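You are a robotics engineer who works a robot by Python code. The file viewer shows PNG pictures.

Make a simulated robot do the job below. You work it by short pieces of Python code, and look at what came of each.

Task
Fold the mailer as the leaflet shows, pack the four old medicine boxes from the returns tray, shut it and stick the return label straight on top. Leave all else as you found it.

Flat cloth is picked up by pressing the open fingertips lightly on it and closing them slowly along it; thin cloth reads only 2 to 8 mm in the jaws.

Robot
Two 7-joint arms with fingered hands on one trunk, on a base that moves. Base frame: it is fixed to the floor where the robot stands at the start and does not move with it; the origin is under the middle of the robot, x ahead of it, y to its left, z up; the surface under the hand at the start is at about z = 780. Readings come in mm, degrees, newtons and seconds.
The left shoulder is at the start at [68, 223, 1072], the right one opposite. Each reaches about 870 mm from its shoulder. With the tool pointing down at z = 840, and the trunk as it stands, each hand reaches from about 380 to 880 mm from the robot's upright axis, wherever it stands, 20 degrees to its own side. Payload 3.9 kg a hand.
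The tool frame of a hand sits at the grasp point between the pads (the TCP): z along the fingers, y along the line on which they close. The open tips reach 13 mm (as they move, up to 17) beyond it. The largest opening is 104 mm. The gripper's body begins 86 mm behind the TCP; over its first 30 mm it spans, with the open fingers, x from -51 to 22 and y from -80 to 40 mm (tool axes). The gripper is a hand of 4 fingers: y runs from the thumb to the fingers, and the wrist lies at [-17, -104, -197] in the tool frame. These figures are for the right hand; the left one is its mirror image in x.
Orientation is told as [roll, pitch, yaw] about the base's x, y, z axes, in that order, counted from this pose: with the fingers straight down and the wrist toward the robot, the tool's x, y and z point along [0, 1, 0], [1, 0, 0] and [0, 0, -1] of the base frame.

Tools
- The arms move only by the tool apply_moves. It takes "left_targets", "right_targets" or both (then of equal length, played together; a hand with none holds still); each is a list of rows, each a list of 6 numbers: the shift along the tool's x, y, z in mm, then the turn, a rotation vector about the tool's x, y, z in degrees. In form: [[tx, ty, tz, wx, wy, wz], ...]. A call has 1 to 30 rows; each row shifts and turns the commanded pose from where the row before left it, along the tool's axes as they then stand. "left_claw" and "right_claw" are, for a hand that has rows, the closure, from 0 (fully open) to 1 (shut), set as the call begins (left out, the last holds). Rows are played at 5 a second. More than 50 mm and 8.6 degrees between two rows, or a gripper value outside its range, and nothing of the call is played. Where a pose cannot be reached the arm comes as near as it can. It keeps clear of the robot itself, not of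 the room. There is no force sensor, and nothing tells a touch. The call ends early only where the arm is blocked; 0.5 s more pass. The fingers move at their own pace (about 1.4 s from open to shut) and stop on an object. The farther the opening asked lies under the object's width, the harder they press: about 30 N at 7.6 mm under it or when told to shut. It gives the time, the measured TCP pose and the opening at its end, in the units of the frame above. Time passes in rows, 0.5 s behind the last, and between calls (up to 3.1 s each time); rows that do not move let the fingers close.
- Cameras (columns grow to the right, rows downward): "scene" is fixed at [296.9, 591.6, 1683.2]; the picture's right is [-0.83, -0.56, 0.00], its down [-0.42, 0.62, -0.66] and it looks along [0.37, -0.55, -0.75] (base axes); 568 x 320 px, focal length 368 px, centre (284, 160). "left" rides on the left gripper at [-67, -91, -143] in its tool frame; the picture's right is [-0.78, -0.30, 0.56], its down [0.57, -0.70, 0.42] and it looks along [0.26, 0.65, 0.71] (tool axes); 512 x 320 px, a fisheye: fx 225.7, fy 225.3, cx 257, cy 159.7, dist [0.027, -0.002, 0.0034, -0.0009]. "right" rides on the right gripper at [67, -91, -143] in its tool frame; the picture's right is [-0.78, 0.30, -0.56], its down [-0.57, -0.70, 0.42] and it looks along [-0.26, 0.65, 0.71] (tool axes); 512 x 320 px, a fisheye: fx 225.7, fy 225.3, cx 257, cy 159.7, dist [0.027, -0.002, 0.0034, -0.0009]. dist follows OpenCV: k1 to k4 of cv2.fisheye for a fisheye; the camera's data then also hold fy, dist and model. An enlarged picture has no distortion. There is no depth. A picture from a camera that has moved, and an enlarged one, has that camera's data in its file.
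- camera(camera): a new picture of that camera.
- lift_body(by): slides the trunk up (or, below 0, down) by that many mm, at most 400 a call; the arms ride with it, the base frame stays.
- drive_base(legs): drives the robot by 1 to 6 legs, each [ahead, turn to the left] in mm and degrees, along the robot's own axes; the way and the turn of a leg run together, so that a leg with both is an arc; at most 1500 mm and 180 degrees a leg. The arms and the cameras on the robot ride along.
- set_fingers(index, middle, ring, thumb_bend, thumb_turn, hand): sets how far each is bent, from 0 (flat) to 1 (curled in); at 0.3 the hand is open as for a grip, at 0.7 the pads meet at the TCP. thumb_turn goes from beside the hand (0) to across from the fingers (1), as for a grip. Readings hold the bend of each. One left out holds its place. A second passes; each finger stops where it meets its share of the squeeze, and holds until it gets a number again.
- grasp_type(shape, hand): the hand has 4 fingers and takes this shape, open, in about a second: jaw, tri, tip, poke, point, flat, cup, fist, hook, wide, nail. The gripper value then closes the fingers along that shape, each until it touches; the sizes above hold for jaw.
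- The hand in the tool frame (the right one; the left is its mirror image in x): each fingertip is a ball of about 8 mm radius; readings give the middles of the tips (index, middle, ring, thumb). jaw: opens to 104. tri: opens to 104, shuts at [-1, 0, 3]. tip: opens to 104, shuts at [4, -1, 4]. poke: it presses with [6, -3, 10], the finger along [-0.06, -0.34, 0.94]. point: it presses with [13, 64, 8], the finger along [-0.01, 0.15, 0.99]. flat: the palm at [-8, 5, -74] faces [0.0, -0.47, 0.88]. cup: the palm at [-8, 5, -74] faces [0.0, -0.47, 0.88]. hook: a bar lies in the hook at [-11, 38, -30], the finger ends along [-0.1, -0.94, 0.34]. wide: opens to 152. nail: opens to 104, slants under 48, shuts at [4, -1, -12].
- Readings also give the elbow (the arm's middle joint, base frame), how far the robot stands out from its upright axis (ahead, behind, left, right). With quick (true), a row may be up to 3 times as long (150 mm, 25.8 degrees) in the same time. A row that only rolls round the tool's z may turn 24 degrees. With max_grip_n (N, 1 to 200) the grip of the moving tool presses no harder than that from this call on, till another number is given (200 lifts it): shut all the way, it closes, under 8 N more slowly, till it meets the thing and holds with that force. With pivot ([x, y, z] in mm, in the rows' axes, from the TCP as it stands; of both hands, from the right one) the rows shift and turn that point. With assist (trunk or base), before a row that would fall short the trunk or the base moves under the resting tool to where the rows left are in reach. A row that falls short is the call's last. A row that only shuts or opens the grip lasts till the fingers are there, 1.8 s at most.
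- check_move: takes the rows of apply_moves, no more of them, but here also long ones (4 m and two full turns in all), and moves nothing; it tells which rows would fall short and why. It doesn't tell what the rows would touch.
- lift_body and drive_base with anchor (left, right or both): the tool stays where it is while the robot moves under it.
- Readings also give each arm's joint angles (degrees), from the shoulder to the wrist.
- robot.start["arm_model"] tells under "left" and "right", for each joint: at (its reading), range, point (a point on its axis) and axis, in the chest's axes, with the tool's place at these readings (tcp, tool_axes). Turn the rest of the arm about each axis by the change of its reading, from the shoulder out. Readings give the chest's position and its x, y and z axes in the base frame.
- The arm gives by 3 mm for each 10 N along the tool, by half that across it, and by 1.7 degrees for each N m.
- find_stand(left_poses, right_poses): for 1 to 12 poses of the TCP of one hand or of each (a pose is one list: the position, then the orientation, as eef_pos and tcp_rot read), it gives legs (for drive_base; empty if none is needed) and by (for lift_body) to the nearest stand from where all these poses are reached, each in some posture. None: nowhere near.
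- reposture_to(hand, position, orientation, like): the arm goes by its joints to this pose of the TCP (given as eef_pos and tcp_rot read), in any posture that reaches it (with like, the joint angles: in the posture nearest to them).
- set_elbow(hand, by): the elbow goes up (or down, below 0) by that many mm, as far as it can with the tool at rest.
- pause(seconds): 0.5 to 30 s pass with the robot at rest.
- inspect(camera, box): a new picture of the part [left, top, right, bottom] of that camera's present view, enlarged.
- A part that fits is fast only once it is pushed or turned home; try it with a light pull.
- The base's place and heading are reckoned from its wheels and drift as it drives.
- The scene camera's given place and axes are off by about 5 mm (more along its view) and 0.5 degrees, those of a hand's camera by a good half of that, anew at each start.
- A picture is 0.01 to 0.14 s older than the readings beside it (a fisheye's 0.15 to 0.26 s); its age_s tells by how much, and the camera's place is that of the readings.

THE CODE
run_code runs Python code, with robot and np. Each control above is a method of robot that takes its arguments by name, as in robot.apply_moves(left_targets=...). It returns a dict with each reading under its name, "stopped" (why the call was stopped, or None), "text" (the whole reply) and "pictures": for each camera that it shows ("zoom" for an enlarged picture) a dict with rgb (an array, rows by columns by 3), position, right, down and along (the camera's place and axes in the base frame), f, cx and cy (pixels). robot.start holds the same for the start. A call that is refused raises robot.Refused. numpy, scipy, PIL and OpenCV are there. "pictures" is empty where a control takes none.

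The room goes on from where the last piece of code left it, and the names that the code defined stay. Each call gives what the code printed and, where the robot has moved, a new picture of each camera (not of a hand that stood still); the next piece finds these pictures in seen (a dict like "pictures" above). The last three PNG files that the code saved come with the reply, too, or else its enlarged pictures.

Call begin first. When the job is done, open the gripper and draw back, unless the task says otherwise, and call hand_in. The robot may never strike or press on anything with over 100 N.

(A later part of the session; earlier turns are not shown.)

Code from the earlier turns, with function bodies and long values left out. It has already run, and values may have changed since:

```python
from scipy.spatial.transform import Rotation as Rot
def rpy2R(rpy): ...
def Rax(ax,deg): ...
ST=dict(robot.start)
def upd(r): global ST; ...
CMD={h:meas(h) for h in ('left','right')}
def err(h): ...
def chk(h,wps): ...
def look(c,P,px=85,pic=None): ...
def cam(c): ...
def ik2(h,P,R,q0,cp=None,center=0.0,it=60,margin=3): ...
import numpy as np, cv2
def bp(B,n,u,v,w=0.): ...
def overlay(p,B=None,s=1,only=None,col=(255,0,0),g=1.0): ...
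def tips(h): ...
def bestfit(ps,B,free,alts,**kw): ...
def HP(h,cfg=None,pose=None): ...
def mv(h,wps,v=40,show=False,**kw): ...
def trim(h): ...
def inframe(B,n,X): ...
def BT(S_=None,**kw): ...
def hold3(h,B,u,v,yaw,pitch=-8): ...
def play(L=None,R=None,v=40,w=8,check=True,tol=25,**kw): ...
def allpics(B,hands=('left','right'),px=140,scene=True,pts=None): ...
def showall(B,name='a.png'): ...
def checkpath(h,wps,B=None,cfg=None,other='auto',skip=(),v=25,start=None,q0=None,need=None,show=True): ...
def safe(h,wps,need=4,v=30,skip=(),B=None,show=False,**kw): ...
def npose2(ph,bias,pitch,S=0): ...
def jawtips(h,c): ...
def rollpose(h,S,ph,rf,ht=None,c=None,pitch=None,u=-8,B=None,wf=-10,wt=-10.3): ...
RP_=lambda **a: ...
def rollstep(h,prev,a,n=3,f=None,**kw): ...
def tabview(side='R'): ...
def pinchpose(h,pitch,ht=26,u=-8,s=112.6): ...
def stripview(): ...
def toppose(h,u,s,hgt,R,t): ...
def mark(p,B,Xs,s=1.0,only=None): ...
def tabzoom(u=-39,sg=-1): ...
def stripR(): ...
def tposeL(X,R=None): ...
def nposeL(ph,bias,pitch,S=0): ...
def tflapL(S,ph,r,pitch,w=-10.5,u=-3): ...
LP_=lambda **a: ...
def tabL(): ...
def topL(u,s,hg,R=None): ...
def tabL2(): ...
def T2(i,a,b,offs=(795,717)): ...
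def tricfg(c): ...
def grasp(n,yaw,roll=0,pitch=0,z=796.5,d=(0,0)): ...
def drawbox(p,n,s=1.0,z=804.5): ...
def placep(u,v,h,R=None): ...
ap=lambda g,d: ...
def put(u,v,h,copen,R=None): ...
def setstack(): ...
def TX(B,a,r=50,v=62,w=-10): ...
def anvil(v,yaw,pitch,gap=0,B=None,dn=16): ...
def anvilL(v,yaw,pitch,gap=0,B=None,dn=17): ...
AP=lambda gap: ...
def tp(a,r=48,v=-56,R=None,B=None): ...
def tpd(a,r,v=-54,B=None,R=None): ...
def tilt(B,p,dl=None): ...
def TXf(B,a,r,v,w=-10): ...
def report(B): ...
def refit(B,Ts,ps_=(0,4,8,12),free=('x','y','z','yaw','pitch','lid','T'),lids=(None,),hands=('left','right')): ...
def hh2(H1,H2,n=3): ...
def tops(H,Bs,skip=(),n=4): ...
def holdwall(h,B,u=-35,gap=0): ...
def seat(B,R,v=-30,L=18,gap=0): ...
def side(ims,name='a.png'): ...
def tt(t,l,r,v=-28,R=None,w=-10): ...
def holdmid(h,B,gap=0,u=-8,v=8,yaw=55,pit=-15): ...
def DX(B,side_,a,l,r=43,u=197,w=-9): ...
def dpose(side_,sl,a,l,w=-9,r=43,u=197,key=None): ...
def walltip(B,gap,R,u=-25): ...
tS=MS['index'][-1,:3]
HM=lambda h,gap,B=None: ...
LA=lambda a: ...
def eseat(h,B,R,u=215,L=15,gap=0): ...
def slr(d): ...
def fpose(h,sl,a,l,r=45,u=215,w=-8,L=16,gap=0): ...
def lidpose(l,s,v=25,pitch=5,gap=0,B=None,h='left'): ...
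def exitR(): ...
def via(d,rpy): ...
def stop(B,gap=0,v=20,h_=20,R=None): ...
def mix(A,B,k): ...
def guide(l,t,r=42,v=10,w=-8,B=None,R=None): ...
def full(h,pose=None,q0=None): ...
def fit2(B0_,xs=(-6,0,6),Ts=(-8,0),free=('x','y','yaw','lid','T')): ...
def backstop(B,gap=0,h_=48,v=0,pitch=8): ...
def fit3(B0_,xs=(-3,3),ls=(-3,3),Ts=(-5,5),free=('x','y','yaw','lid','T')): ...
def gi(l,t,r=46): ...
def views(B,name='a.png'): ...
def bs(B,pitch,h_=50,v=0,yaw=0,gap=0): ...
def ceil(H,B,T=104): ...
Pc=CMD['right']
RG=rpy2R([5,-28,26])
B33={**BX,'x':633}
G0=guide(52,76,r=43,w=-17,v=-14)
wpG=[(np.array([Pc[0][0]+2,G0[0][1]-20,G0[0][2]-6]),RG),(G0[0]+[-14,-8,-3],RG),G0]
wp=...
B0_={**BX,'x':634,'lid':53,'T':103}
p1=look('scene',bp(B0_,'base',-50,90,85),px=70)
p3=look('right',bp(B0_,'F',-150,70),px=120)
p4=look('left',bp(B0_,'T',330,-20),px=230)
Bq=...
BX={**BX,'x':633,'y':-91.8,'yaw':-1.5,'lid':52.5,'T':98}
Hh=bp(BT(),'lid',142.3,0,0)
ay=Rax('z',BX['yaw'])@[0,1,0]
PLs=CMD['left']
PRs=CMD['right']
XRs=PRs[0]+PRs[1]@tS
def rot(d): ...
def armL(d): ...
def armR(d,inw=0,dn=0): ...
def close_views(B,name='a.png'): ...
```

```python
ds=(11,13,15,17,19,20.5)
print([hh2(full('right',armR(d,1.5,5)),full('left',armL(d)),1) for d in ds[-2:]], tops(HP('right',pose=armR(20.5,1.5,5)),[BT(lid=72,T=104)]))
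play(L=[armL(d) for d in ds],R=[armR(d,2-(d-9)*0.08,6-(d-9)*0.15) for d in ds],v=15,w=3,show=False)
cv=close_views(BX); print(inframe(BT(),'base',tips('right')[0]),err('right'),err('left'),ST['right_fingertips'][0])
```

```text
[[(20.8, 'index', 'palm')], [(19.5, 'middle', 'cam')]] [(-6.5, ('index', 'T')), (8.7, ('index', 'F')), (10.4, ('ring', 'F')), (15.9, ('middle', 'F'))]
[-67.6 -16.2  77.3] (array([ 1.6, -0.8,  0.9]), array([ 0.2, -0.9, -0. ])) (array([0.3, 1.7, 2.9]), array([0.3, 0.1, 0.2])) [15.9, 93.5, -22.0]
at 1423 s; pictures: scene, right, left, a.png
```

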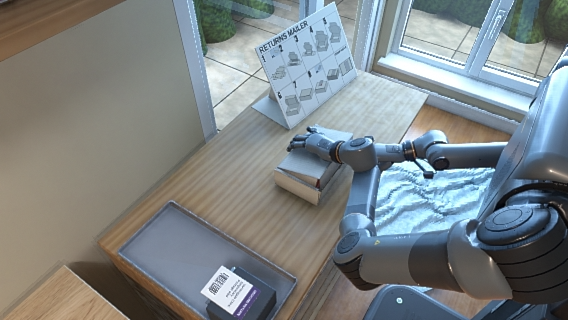

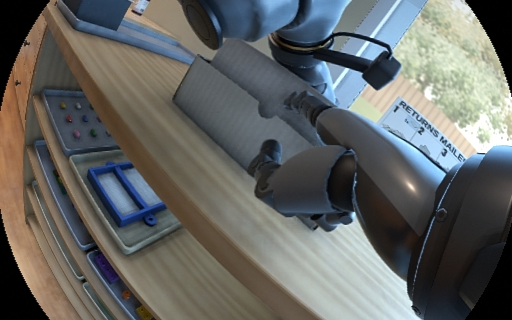

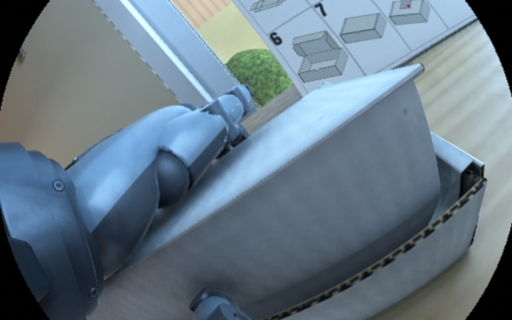

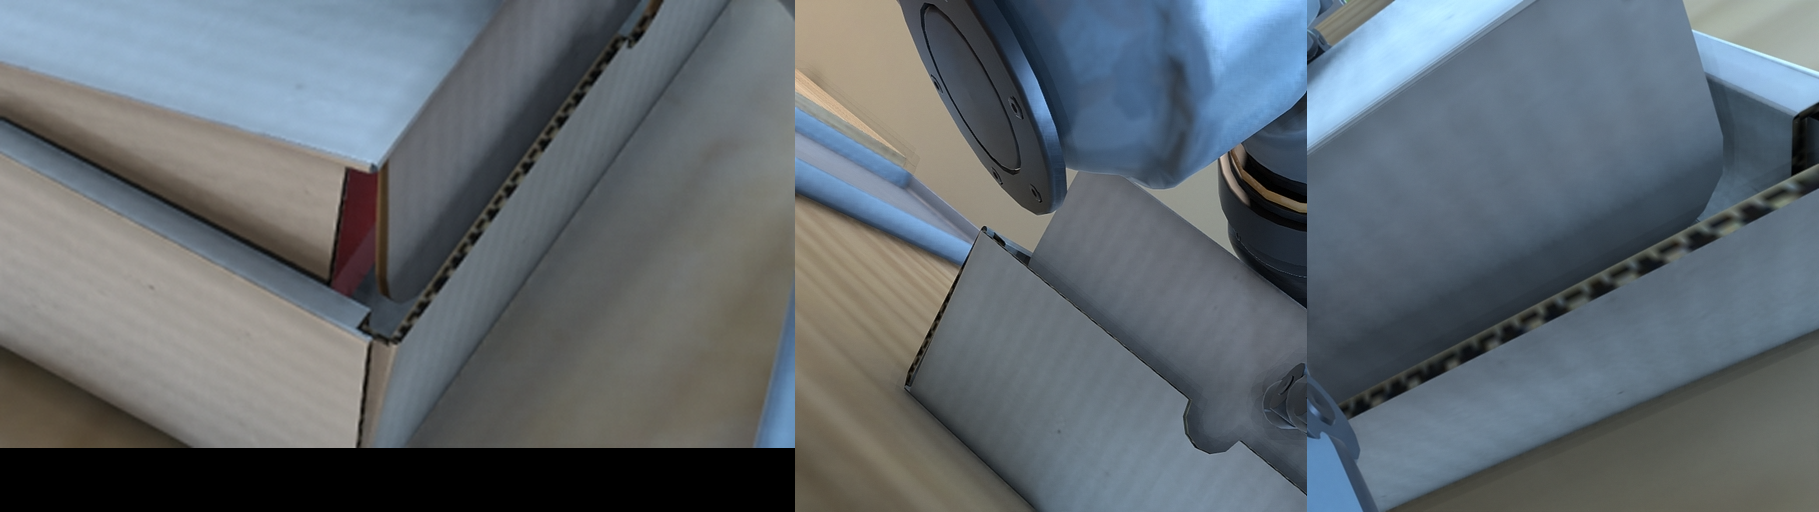

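```python
Pc=CMD['right']
wp=[(Pc[0]+d,Pc[1]) for d in ([-5,-1,3],[-12,-4,5],[-25,-12,4],[-45,-35,0],[-60,-80,0])]
print([hh2(full('right',w),full('left'),1) for w in wp]); 
mv('right',wp[:3],v=10); mv('right',wp[3:],v=25)
B0_={**BX,'lid':73,'T':92,'F':82}
p1=look('scene',bp(B0_,'base',-50,90,70),px=70); p3=look('right',bp(B0_,'F',-120,60),px=120)
Bq=bestfit([p1,p3,look('scene',bp(B0_,'base',30,90,70),px=70),look('right',bp(B0_,'F',-100,-90),px=120)],B0_,['x','y','yaw','lid','T','F'],[{'F':f,'lid':l,'x':x} for f in (76,81,86) for l in (70,74) for x in (631,636)],rng=8)
side([overlay(p1,Bq,1.4),overlay(p3,Bq,1.0),overlay(look('left',bp(B0_,'F',-142,-50),px=200),None,1.0)]); print(ST['right_joint angles'])
```

```text
[[(18.0, 'index', 'cam')], [(17.2, 'index', 'cam')], [(18.8, 'index', 'cam')], [(25.0, 'index', 'cam')], [(38.8, 'index', 'cam')]]
fit {'x': 629.11, 'y': -89.2, 'yaw': -1.92, 'lid': 67.73, 'T': 89.16, 'F': 82.08} med res 0.30 {'F': 46, 'T': 53, 'FEL': 5, 'SL': 21, 'IL': 4, 'DL': 14, 'FER': 2, 'DR': 1}
[-39.4, 53.1, -22.1, 122.1, 37.5, 3.3, -5.8]
at 1426 s; pictures: scene, right, a.png
```

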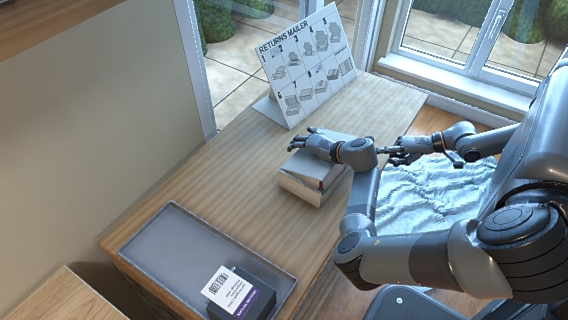

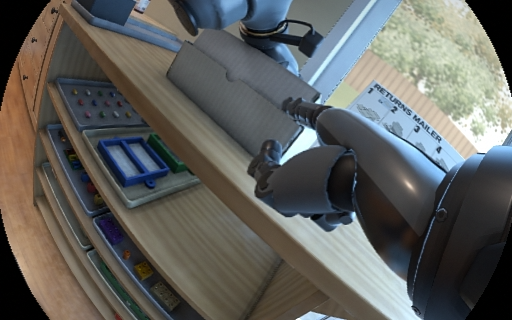

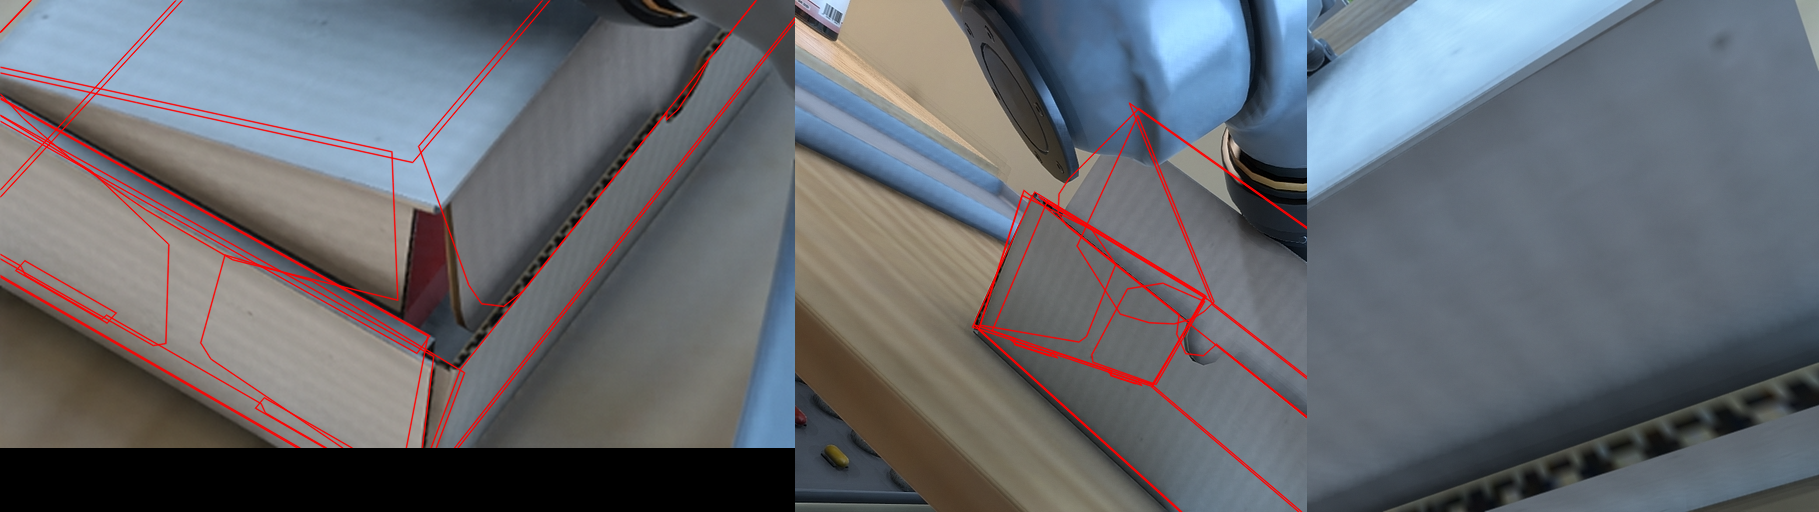

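```python
B0_={**Bq,'x':631,'lid':75,'T':95,'F':85}
Bq=bestfit([p1,p3,look('scene',bp(B0_,'base',30,90,70),px=70),look('scene',bp(B0_,'base',30,-90,70),px=70)],B0_,['x','y','yaw','lid','T','F'],[{'T':t,'lid':l,'x':x} for t in (90,98) for l in (74,77) for x in (629,634)],rng=6)
side([overlay(p1,Bq,1.4),overlay(p3,Bq,1.0)])
BX=dict(Bq); setstack()
def onlid(l,s,v,R,gap=0,B=None): return bp(BT(B or BX,lid=l),'lid',142.3+s,v,-11-gap)-R@tS,R
for rpy in ([10,-10,75],[10,-20,80],[15,0,85]):
  R=rpy2R(rpy)
  for s,v in ((100,-80),(85,-75),(115,-90)):
    W=onlid(BX['lid'],s,v,R,gap=10); q,e,_,_=ik2('right',*W,np.array([20,50,-20,90,95,-75,-35.]),center=0.1,it=60)
    print(rpy,s,v,np.round(q),hh2(full('right',W,q),full('left'),2))
```

```text
fit {'x': 628.98, 'y': -88.95, 'yaw': -2.05, 'lid': 88.89, 'T': 102.0, 'F': 82.14} med res 0.21 {'F': 35, 'T': 22, 'FEL': 13, 'SL': 21, 'IL': 2, 'DL': 3, 'BEL': 1, 'BER': 3, 'IR': 1}
[10, -10, 75] 100 -80 [ 15.  46. -14.  87.  94. -79. -65.] [(30.4, 'index', 'thumb'), (50.2, 'index', 'palm')]
[10, -10, 75] 85 -75 [ 18.  44. -15.  83.  93. -79. -65.] [(22.1, 'index', 'thumb'), (45.4, 'index', 'palm')]
[10, -10, 75] 115 -90 [ 11.  47. -13.  89.  95. -79. -65.] [(44.9, 'index', 'thumb'), (49.5, 'index', 'cam')]
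[10, -20, 80] 100 -80 [ 19.  37.  -9.  72.  97. -88. -79.] [(30.4, 'index', 'thumb'), (50.2, 'index', 'palm')]
[10, -20, 80] 85 -75 [ 22.  36.  -9.  68.  96. -88. -80.] [(22.1, 'index', 'thumb'), (45.4, 'index', 'palm')]
[10, -20, 80] 115 -90 [ 16.  39.  -8.  75.  98. -88. -79.] [(44.9, 'index', 'thumb'), (52.1, 'index', 'cam')]
[15, 0, 85] 100 -80 [ 30.  49. -29.  79.  96. -86. -64.] [(30.0, 'index', 'thumb'), (50.2, 'index', 'palm')]
[15, 0, 85] 85 -75 [ 33.  47. -30.  74.  95. -87. -65.] [(21.6, 'index', 'thumb'), (45.4, 'index', 'palm')]
[15, 0, 85] 115 -90 [ 27.  52. -28.  82.  97. -86. -64.] [(44.8, 'index', 'thumb'), (51.0, 'index', 'cam')]
at 1426 s; pictures: a.png
```

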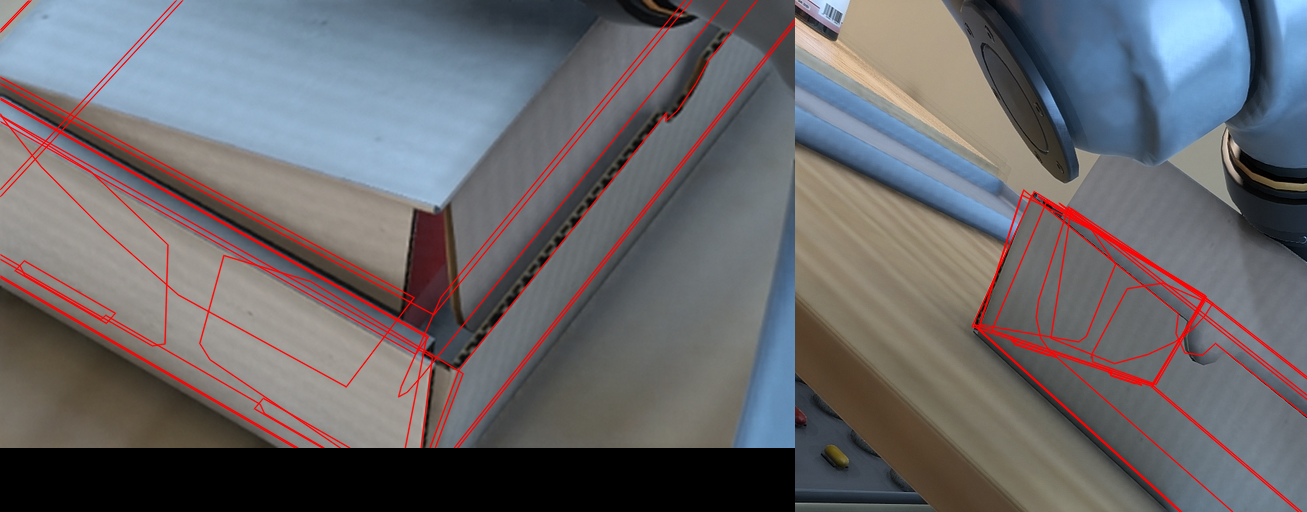

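```python
BX={**Bq,'x':631,'y':-90.5,'yaw':-1.8,'lid':74.4,'T':95,'F':85}; setstack()
RK=rpy2R([10,-6,72]); Xt=tips('right')[0]; K0=onlid(74.4,108,-78,RK,gap=10); XK=K0[0]+RK@tS
R1=rpy2R([8,-25,50])
wp=[(Xt+[15,-70,0]-R1@tS,R1),(np.array([XK[0]-25,XK[1]-95,XK[2]+5])-RK@tS,RK),(XK+[0,-40,10]-RK@tS,RK),K0]
q=checkpath('right',wp); print(np.round(q),chk('right',wp)[:40],[hh2(full('right',w,q),full('left'),1) for w in wp])
safe('right',wp,v=30,need=6); trim('right'); print(ST['right_joint angles'],inframe(BT(),'lid',tips('right')[0]))
side([overlay(look('scene',bp(BX,'base',0,0,80),px=130),BX,1.6),overlay(cam('right'),BX,1.5)])
```

```text
right path: ik 0.0 margin 25 j2 86 hh 22 | index/lid 11@14 index/DR 18@13 thumb/DR 28@14 thumb/lid 29@14 index/F 29@1 of 14
[ 37.  72. -67.  77. -41.  55.  92.] every row is in reach
right fingertips a [[(83.0, 'index', 'cam')], [(89.8, 'index', 'cam')], [(60.9, 'index', 'thumb')], [(22.4, 'index', 'thumb')]]
right path: ik 0.0 margin 24 j2 86 hh 22 | index/lid 11@22 index/DR 18@21 thumb/DR 28@22 thumb/lid 29@22 index/F 30@2 of 22
[49.2, 75.7, -85.8, 79.5, -28.9, 50.3, 85.4] [249.8 -75.1 -20.3]
at 1430 s; pictures: scene, right, a.png
```

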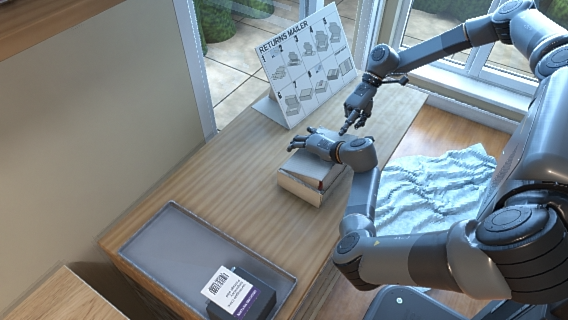

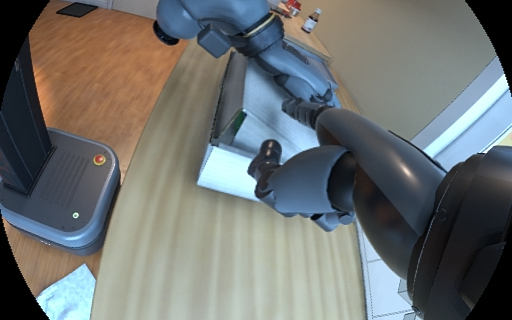

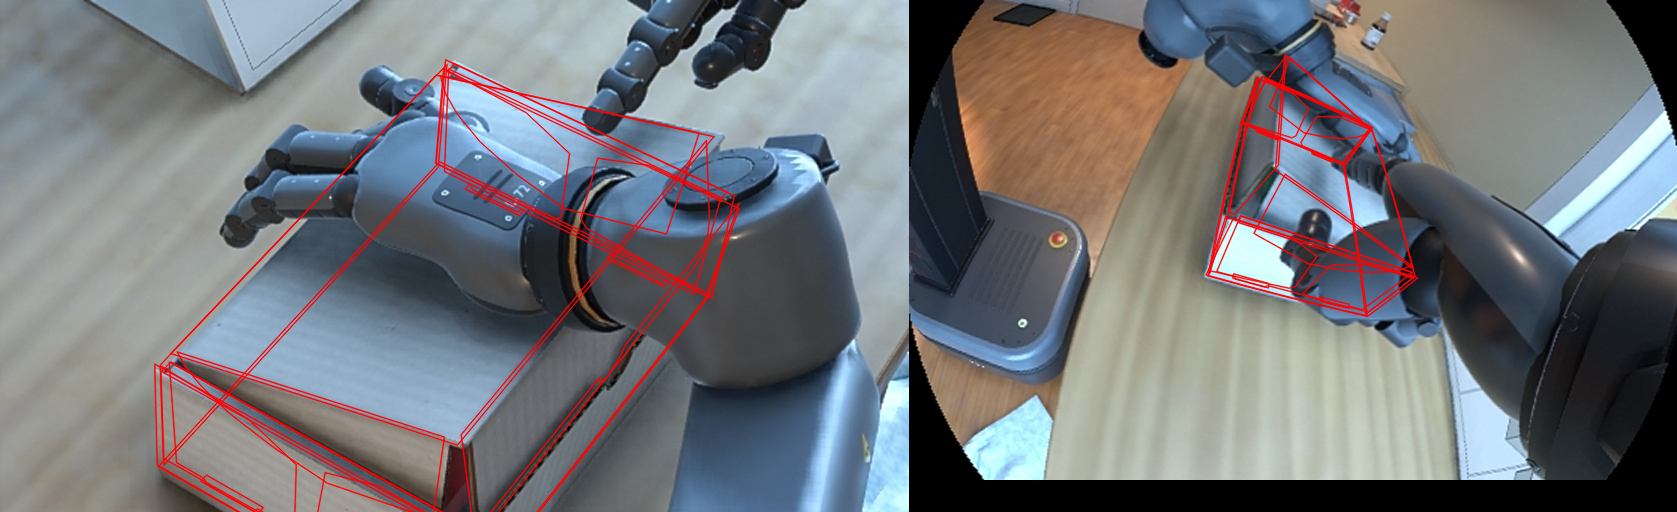

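```python
mv('right',[onlid(l,108,-78,RK,gap=-3) for l in (74.4,78,82)],v=12); print(err('right'),ST['right_fingertips'][0])
Pc=CMD['left']; R2=rpy2R([-5,-15,-20])
wp=[(Pc[0]+[5,3,25],Pc[1]),(Pc[0]+[0,25,65],Pc[1]),(Pc[0]+[-30,110,85],R2),(Pc[0]+[-70,170,70],rpy2R([-5,-12,-35]))]
safe('left',wp,v=35,need=-5,B=BT(lid=82)); print(ST['left_joint angles'])
B0_={**BX,'lid':81}
p1=look('scene',bp(B0_,'base',0,20,60),px=120); p3=look('right',bp(B0_,'base',-40,-80,60),px=150); p4=look('left',bp(B0_,'base',-40,40,60),px=170)
side([overlay(p1,None,1.4),overlay(p3,None,1.0),overlay(p4,None,1.0)])
```

```text
(array([-0.2, -0.4, -1.9]), array([ 0.2, -0.1, -0.1])) [17.8, 102.8, -34.9]
left path: ik 0.0 margin 24 j2 47 hh 40 | index/B 11@0 index/lid 11@0 ring/B 14@0 ring/lid 14@0 middle/B 17@0 of 17
[37.2, 61.5, -72.5, 119.7, 13.6, -34.5, 61.4]
at 1434 s; pictures: scene, right, left, a.png
```

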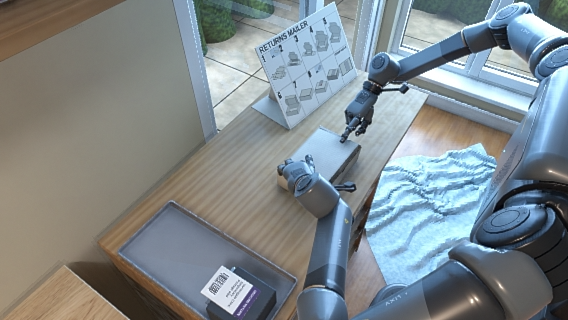

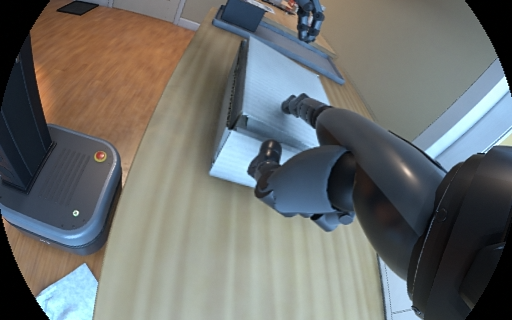

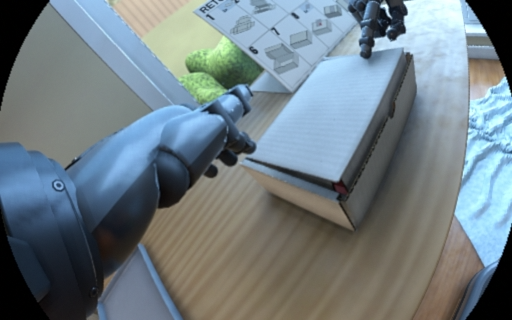

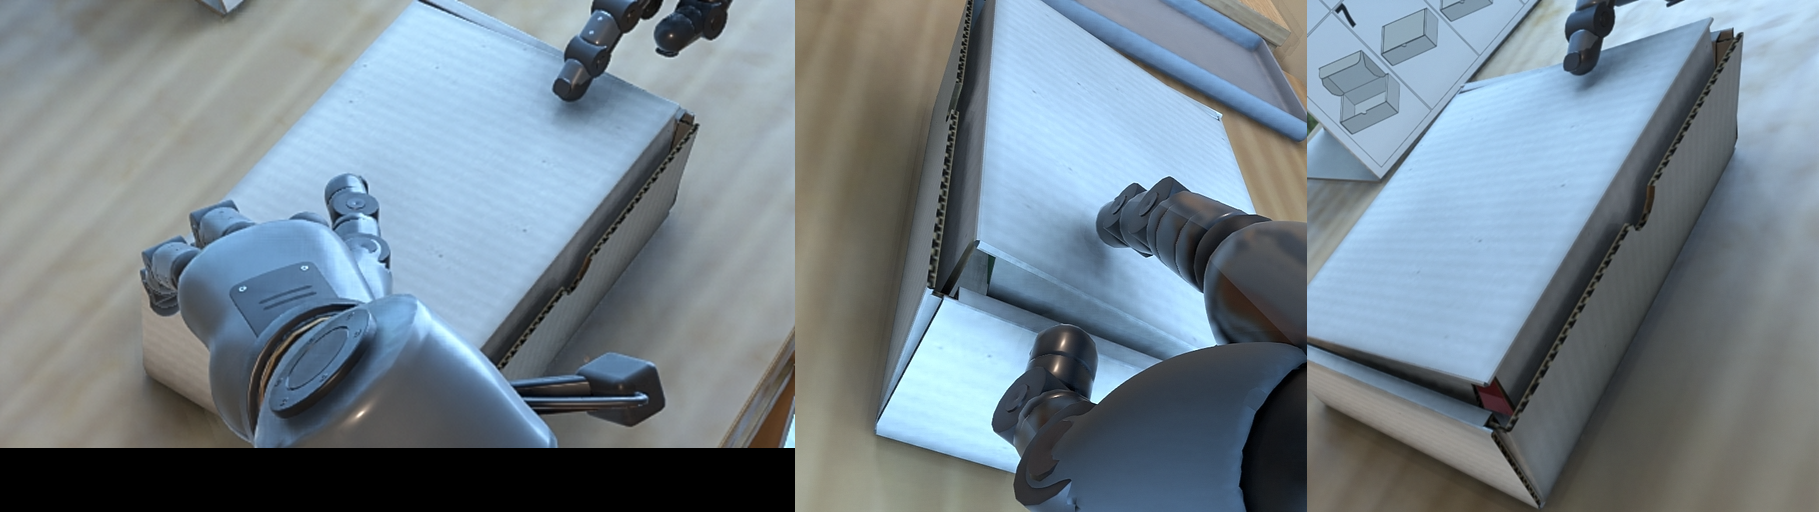

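```python
BX={**BX,'lid':80}
def toph(h,u,v,hh_,yaw,pit=-8,B=None):
    B=B or BX; P,R=hold3(h,BT(B),u,v,yaw+B['yaw'],pit); return P+[0,0,hh_],R
W=toph('left',-42,22,105,-25)
print(hh2(full('left',W),full('right'),2),tops(HP('left',pose=W),[BT()]))
safe('left',[toph('left',-42,40,135,-28),W],v=30,need=5); trim('left')
print([inframe(BT(),'base',t).round(1) for t in tips('left')[:3]])
mv('left',[toph('left',-44,22,h_,-25) for h_ in (92,84,76,70)],v=12); print(err('left'),[inframe(BT(),'base',t).round(1) for t in tips('left')[:3]],ST['right_fingertips'][0])
def shut_views(name='a.png'):
    p1=look('scene',bp(BX,'base',0,20,60),px=120); p3=look('right',bp(BX,'base',-40,-80,60),px=150); p4=look('left',bp(BX,'base',-60,-10,60),px=200)
    side([overlay(p1,None,1.4),overlay(p3,None,1.0),overlay(p4,None,1.0)],name)
shut_views()
```

```text
[(70.2, 'index', 'index'), (85.8, 'thumb', 'index')] [(14.6, ('index', 'lid')), (14.8, ('middle', 'lid')), (17.2, ('index', 'T')), (18.4, ('ring', 'lid'))]
left path: ik 0.0 margin 18 j2 58 hh 70 | index/lid 15@11 middle/lid 15@11 index/T 17@11 ring/lid 18@11 middle/T 23@11 of 11
[array([-55.8,   1.9, 113.2]), array([-43.3,  21.7, 112.5]), array([-33.2,  42.8, 113.7])]
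(array([-1.4, -1.3,  0.3]), array([-0.2, -0.2,  0.1])) [array([-58.2,   1.4,  79.2]), array([-45.8,  21.2,  78.5]), array([-35.7,  42.2,  79.7])] [17.2, 95.9, -24.6]
at 1438 s; pictures: scene, left, a.png
```

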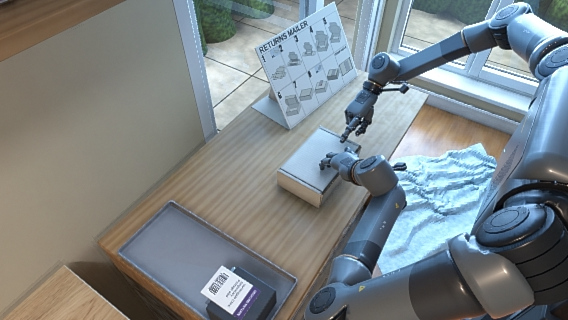

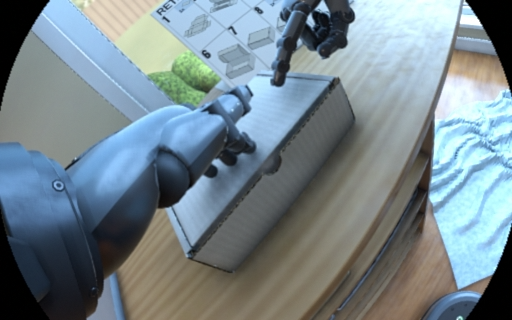

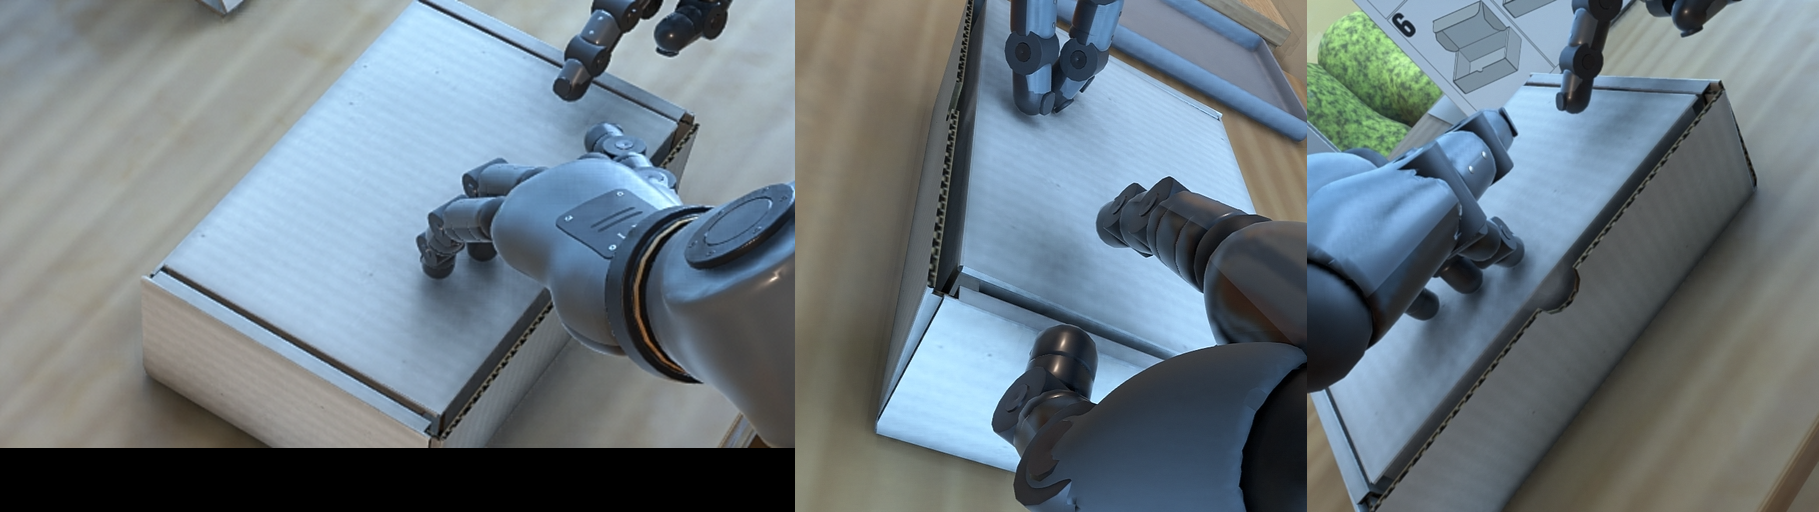

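```python
for h_ in (66,62,58,54):
    mv('left',[toph('left',-44,22,h_,-25)],v=10); print(h_,[x.round(1) for x in err('left')],[inframe(BT(),'base',t).round(1) for t in tips('left')[:3]])
    if err('left')[0][2]>6.5: break
shut_views()
```

```text
66 [array([-0.4, -0.4,  0.1]), array([-0.2, -0.2,  0.1])] [array([-57.3,   2.3,  75. ]), array([-44.9,  22.1,  74.3]), array([-34.7,  43.1,  75.5])]
62 [array([-0.6, -0.4,  2.6]), array([-0.4, -0.7,  0.3])] [array([-57.4,   2.5,  73.9]), array([-44.6,  22.6,  74.2]), array([-35. ,  43.4,  74.6])]
58 [array([-0.9, -0.4,  6.1]), array([-0.6, -1.5,  0.3])] [array([-57.8,   2.5,  74.2]), array([-45.5,  22.3,  72.9]), array([-35.4,  43.4,  75. ])]
54 [array([-1.1, -0.8,  8.2]), array([-0.8, -2. ,  0.3])] [array([-58. ,   2.1,  72.8]), array([-44.4,  21.1,  74.7]), array([-35.7,  43. ,  73.7])]
at 1441 s; pictures: scene, left, a.png
```

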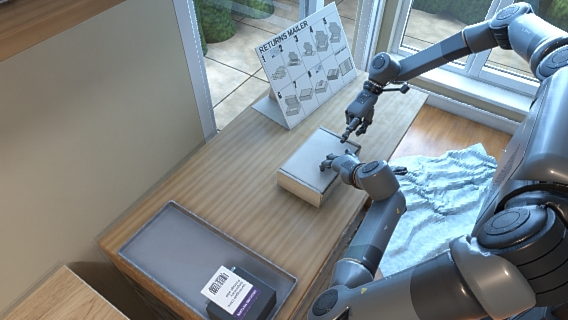

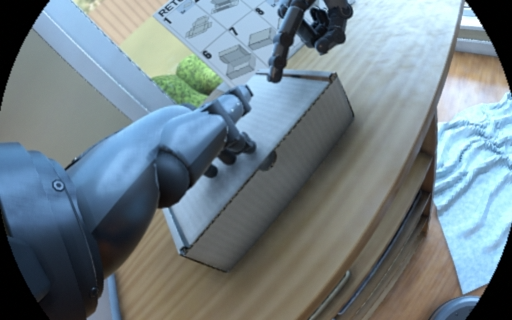

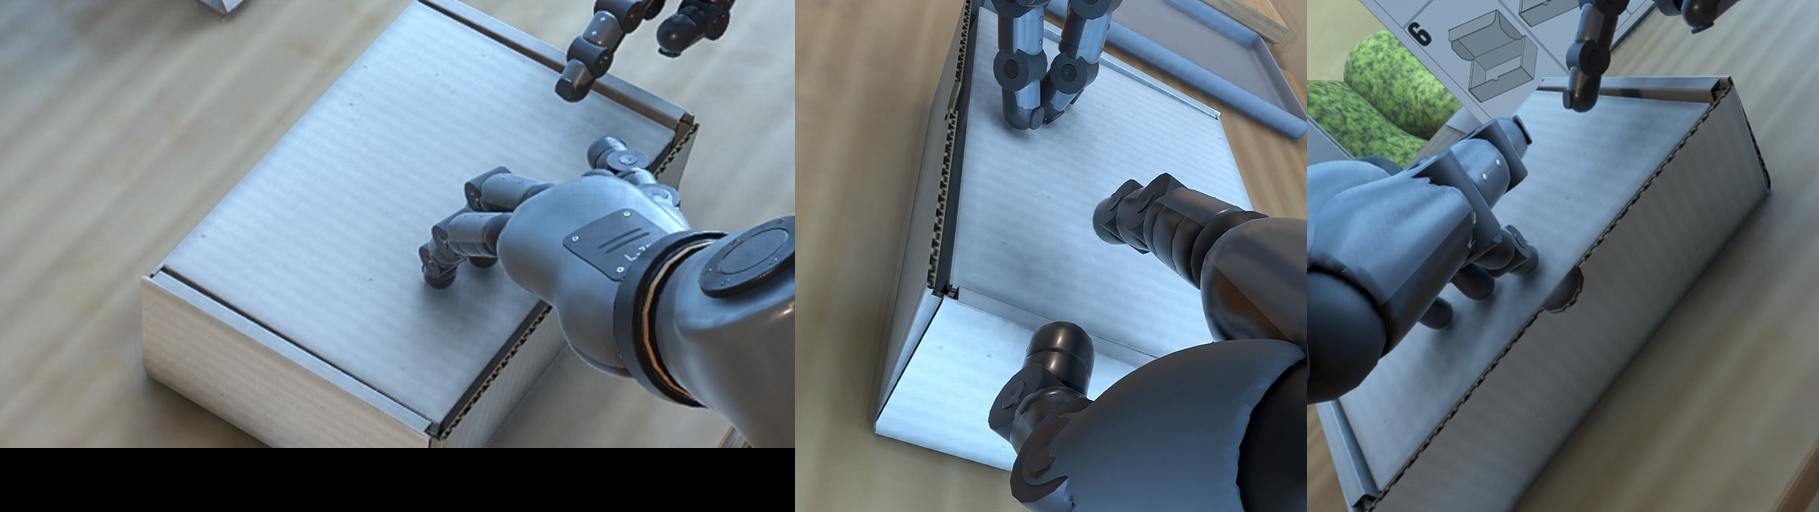

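```python
mv('left',[toph('left',-44,22,h_,-25) for h_ in (62,68,74,82,95)],v=10)
Pc=CMD['right']; mv('right',[(Pc[0]+[0,-10,25],Pc[1])],v=20)
upd(robot.pause(seconds=5))
shut_views()
```

```text
at 1448 s; pictures: scene, right, left, a.png
```

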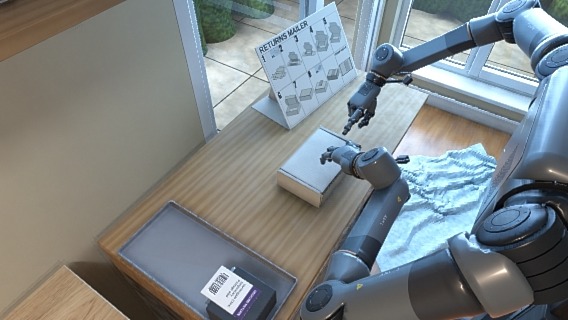

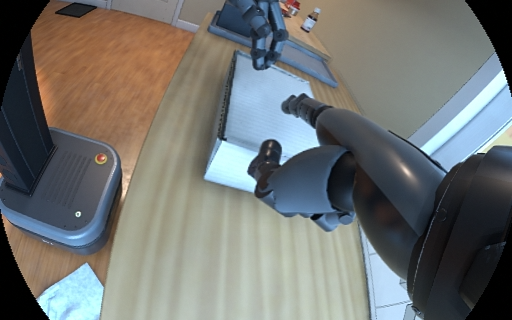

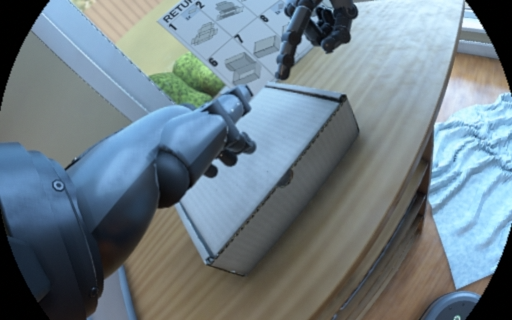

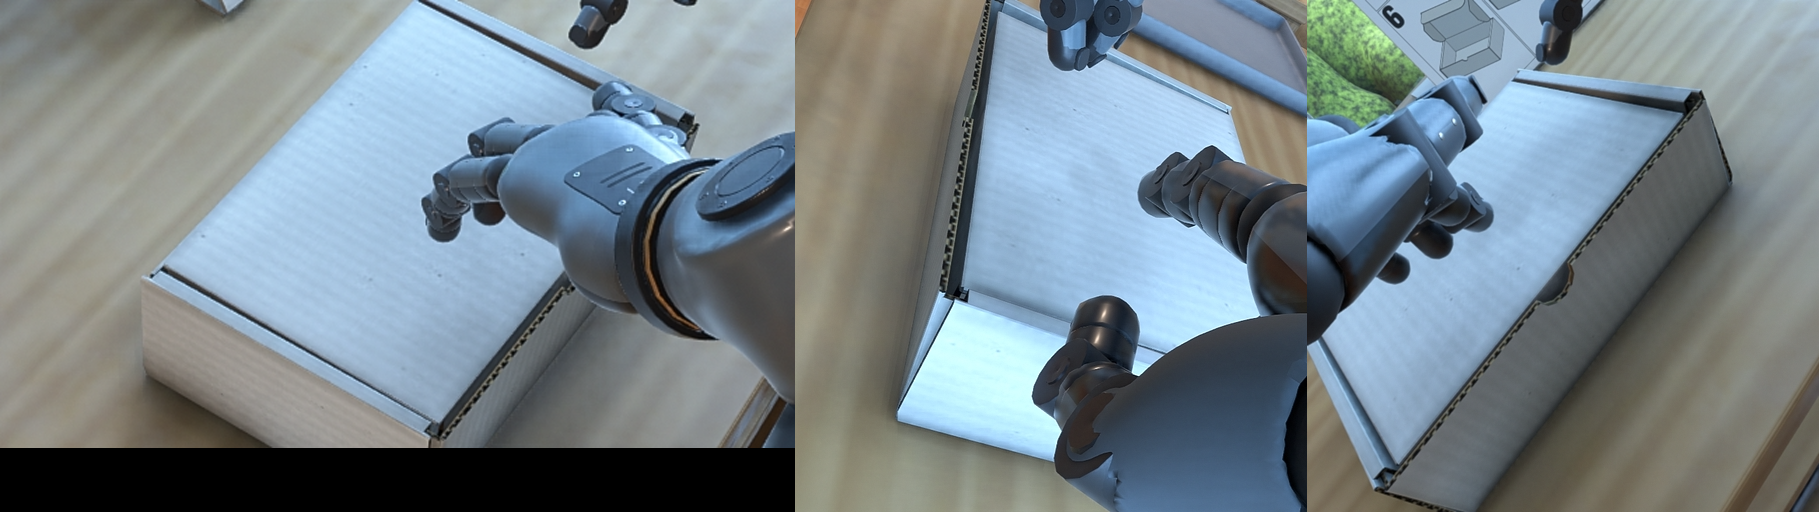

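```python
BX={**BX,'lid':92,'T':88,'B':89.5}
def fitshut(B,free=('x','y','yaw','F','B')):
    ps=allpics(B,pts=[bp(B,'F',-110,100),bp(B,'F',-110,-100),bp(B,'B',130,100),bp(B,'B',130,-100),bp(B,'F',-130,0)],px=110)
    pn=['base','F','B','SL','SR','RL','RR']
    return bestfit(ps,B,list(free),[{'x':B['x']+d,'F':f} for d in (-2,2) for f in (83,87,91)],rng=6,panels=pn)
Bq=fitshut(BX); showall(Bq)
RF=rpy2R([8,-14,36])
def pushF(B,F,gap=0,v=-30,h_=52): return bp(BT(B,F=F),'F',-74.3-h_,v,-11-gap)-RF@tS,RF
WH=toph('left',0,25,71,-50,B=Bq)
for F,g in ((85,12),(93,-4)):
    W=pushF(Bq,F,g); print(tops(HP('right',pose=W),[BT(Bq,F=F)]),hh2(full('right',W,[-10,50,-25,120,40,-30,0]),full('left',WH),1))
```

```text
fit {'x': 628.86, 'y': -87.85, 'yaw': -2.15, 'F': 86.84, 'B': 89.5} med res 0.30 {'SR': 17, 'F': 110, 'SL': 36}
[(13.0, ('index', 'F')), (21.3, ('thumb', 'table')), (21.9, ('index', 'T')), (25.8, ('index', 'lid'))] [(81.2, 'index', 'index')]
[(-3.0, ('index', 'F')), (-1.3, ('index', 'T')), (4.2, ('index', 'lid')), (15.2, ('ring', 'SR'))] [(61.6, 'index', 'index')]
at 1448 s; pictures: a.png
```

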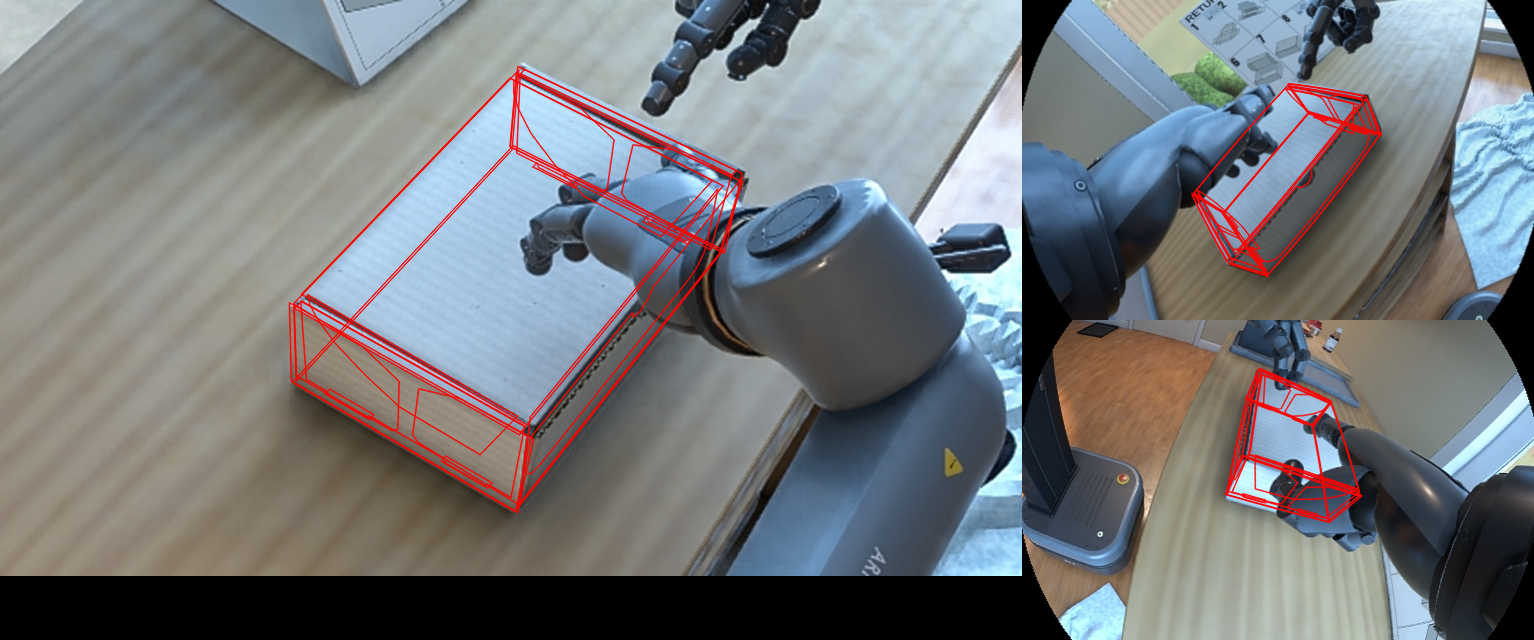

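```python
BX={**Bq,'x':629.5,'y':-88.5,'F':85}; setstack()
safe('left',[toph('left',0,25,95,-50),toph('left',0,25,76,-50)],v=25,need=3); 
mv('left',[toph('left',0,25,58,-50)],v=10); print(err('left'))
Xt=tips('right')[0]; R1=rpy2R([10,-12,60]); F0=pushF(BX,85,12); XF=F0[0]+RF@tS
wp=[(Xt+[-75,-10,0]-R1@tS,R1),(XF+[-12,-15,35]-RF@tS,RF),F0]
q=checkpath('right',wp); print(np.round(q),chk('right',wp)[:60])
safe('right',wp,v=30,need=6); trim('right'); print(ST['right_joint angles'])
for F,g in ((85,0),(89,-2),(92,-4),(93,-7)):
    mv('right',[pushF(BX,F,g)],v=10); print(F,g,inframe(BT(),'base',tips('right')[0]).round(1),[x.round(1) for x in err('right')],ST['right_fingertips'][0])
shut_views()
```

```text
left path: ik 0.0 margin 25 j2 42 hh 76 | middle/lid 10@6 ring/lid 11@6 index/lid 12@6 middle/top 35@6 index/top 37@6 of 6
(array([-0.9, -0.8,  7.4]), array([-1.2, -1.3,  0.3]))
right path: ik 0.0 margin 21 j2 90 hh 73 | index/F 13@9 thumb/table 21@9 index/T 22@9 index/lid 26@9 middle/table 26@9 of 9
[-12.  69. -47. 116.  -5.  -5.  53.] every row is in reach
right fingertips at the last pose, as 
right path: ik 0.0 margin 21 j2 90 hh 73 | index/F 13@16 thumb/table 21@16 index/T 22@16 index/lid 26@16 middle/table 26@16 of 16
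[-13.4, 67.8, -45.5, 118.1, 6.1, -7.0, 41.2]
85 0 [-87.2 -30.6  50. ] [array([ 0.4, -0.2, -0.7]), array([0.2, 0. , 0.3])] [15.6, 95.9, -24.6]
89 -2 [-85.8 -29.7  49. ] [array([-1.2,  0.7, -0.6]), array([ 0.3, -0.3,  0.5])] [16.6, 93.7, -22.5]
92 -4 [-79.9 -31.3  49.6] [array([-1.9, -0.7, -2. ]), array([0.1, 0.1, 0.4])] [15.8, 95.2, -24.6]
93 -7 [-76.7 -32.3  51.2] [array([-2.3, -1.7, -0.6]), array([ 0.2, -0.1,  0.6])] [15.8, 95.2, -24.6]
at 1458 s; pictures: scene, right, left, a.png
```

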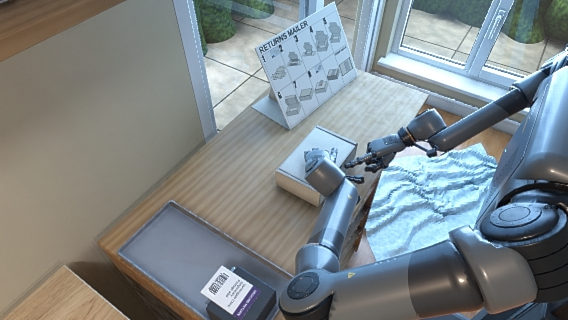

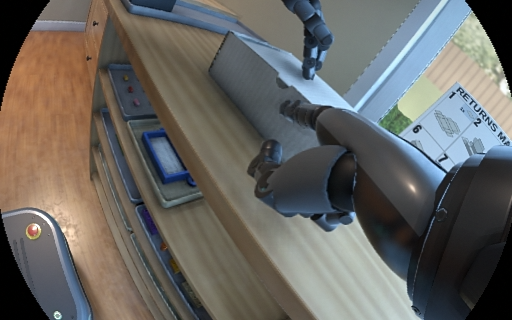

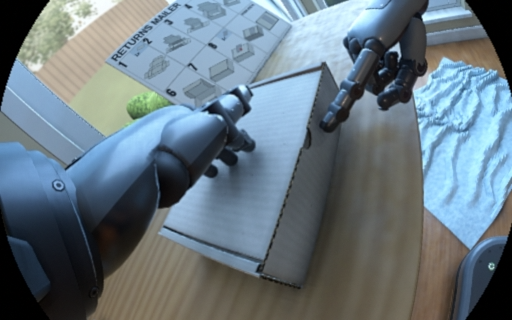

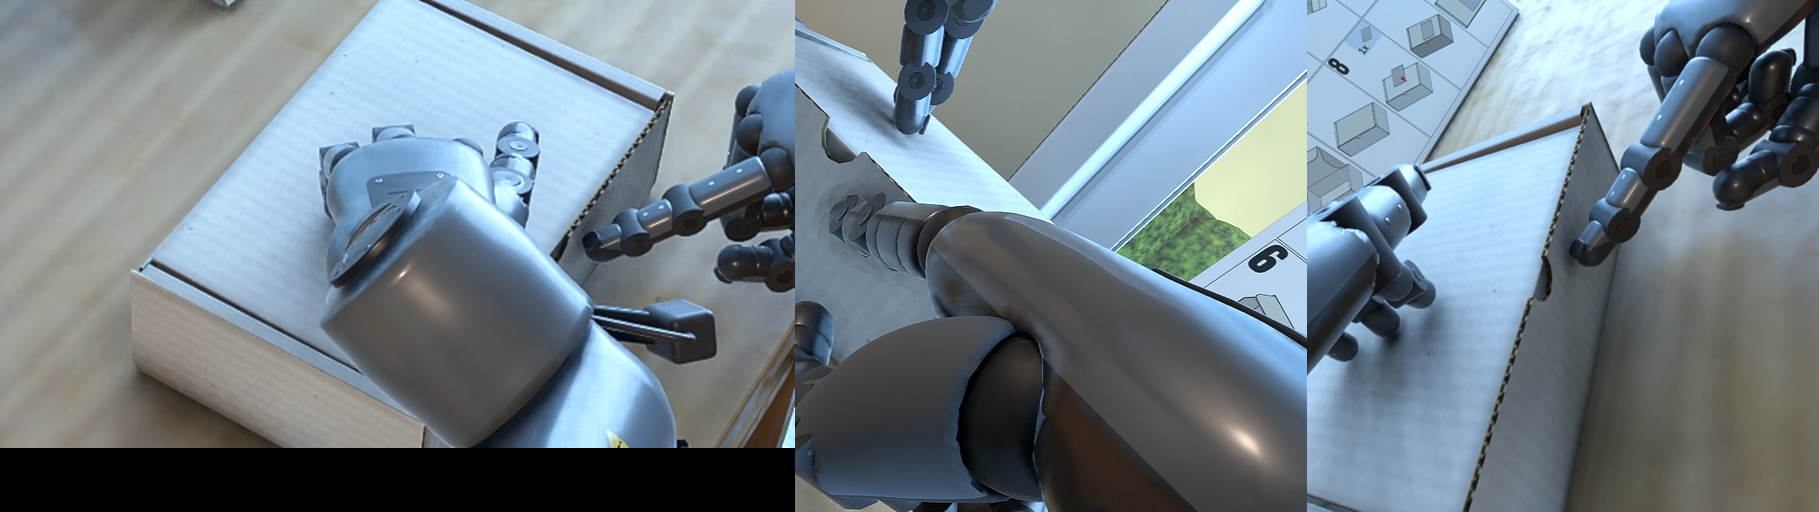

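```python
Pc=CMD['right']; mv('right',[(Pc[0]+[-8,0,0],Pc[1]),(Pc[0]+[-25,-8,3],Pc[1])],v=12)
Pl=CMD['left']; mv('left',[(Pl[0]+[0,0,12],Pl[1]),(Pl[0]+[0,0,35],Pl[1])],v=12)
R1=rpy2R([10,-12,62]); Xt=tips('right')[0]
safe('right',[(Xt+[10,-90,70]-R1@tS,R1),(Xt+[40,-160,130]-R1@tS,R1)],v=40,need=5)
safe('left',[(Pl[0]+[-20,90,90],rpy2R([-3.5,-10,-55])),(Pl[0]+[-30,170,120],rpy2R([-3.5,-10,-55]))],v=40,need=5)
print(ST['left_joint angles'],ST['right_joint angles'])
Bq=fitshut({**BX,'x':634,'F':90}); showall(Bq)
```

```text
right path: ik 0.0 margin 25 j2 92 hh 90 | index/F 6@1 index/T 17@1 index/lid 18@1 index/RR 29@5 index/IR 29@5 of 16
left path: ik 0.0 margin 10 j2 79 hh 195 | middle/lid 34@0 ring/lid 35@0 index/lid 36@0 ring/RL 58@2 index/T 58@0 of 13
[69.2, 89.8, -97.0, 135.1, 60.5, -13.6, 20.4] [43.4, 96.0, -87.8, 88.1, -9.0, 54.6, 70.6]
fit {'x': 637.91, 'y': -94.5, 'yaw': 0.31, 'F': 88.2, 'B': 89.5} med res 0.64 {'F': 192, 'SR': 37, 'SL': 26}
at 1464 s; pictures: scene, right, left, a.png
```

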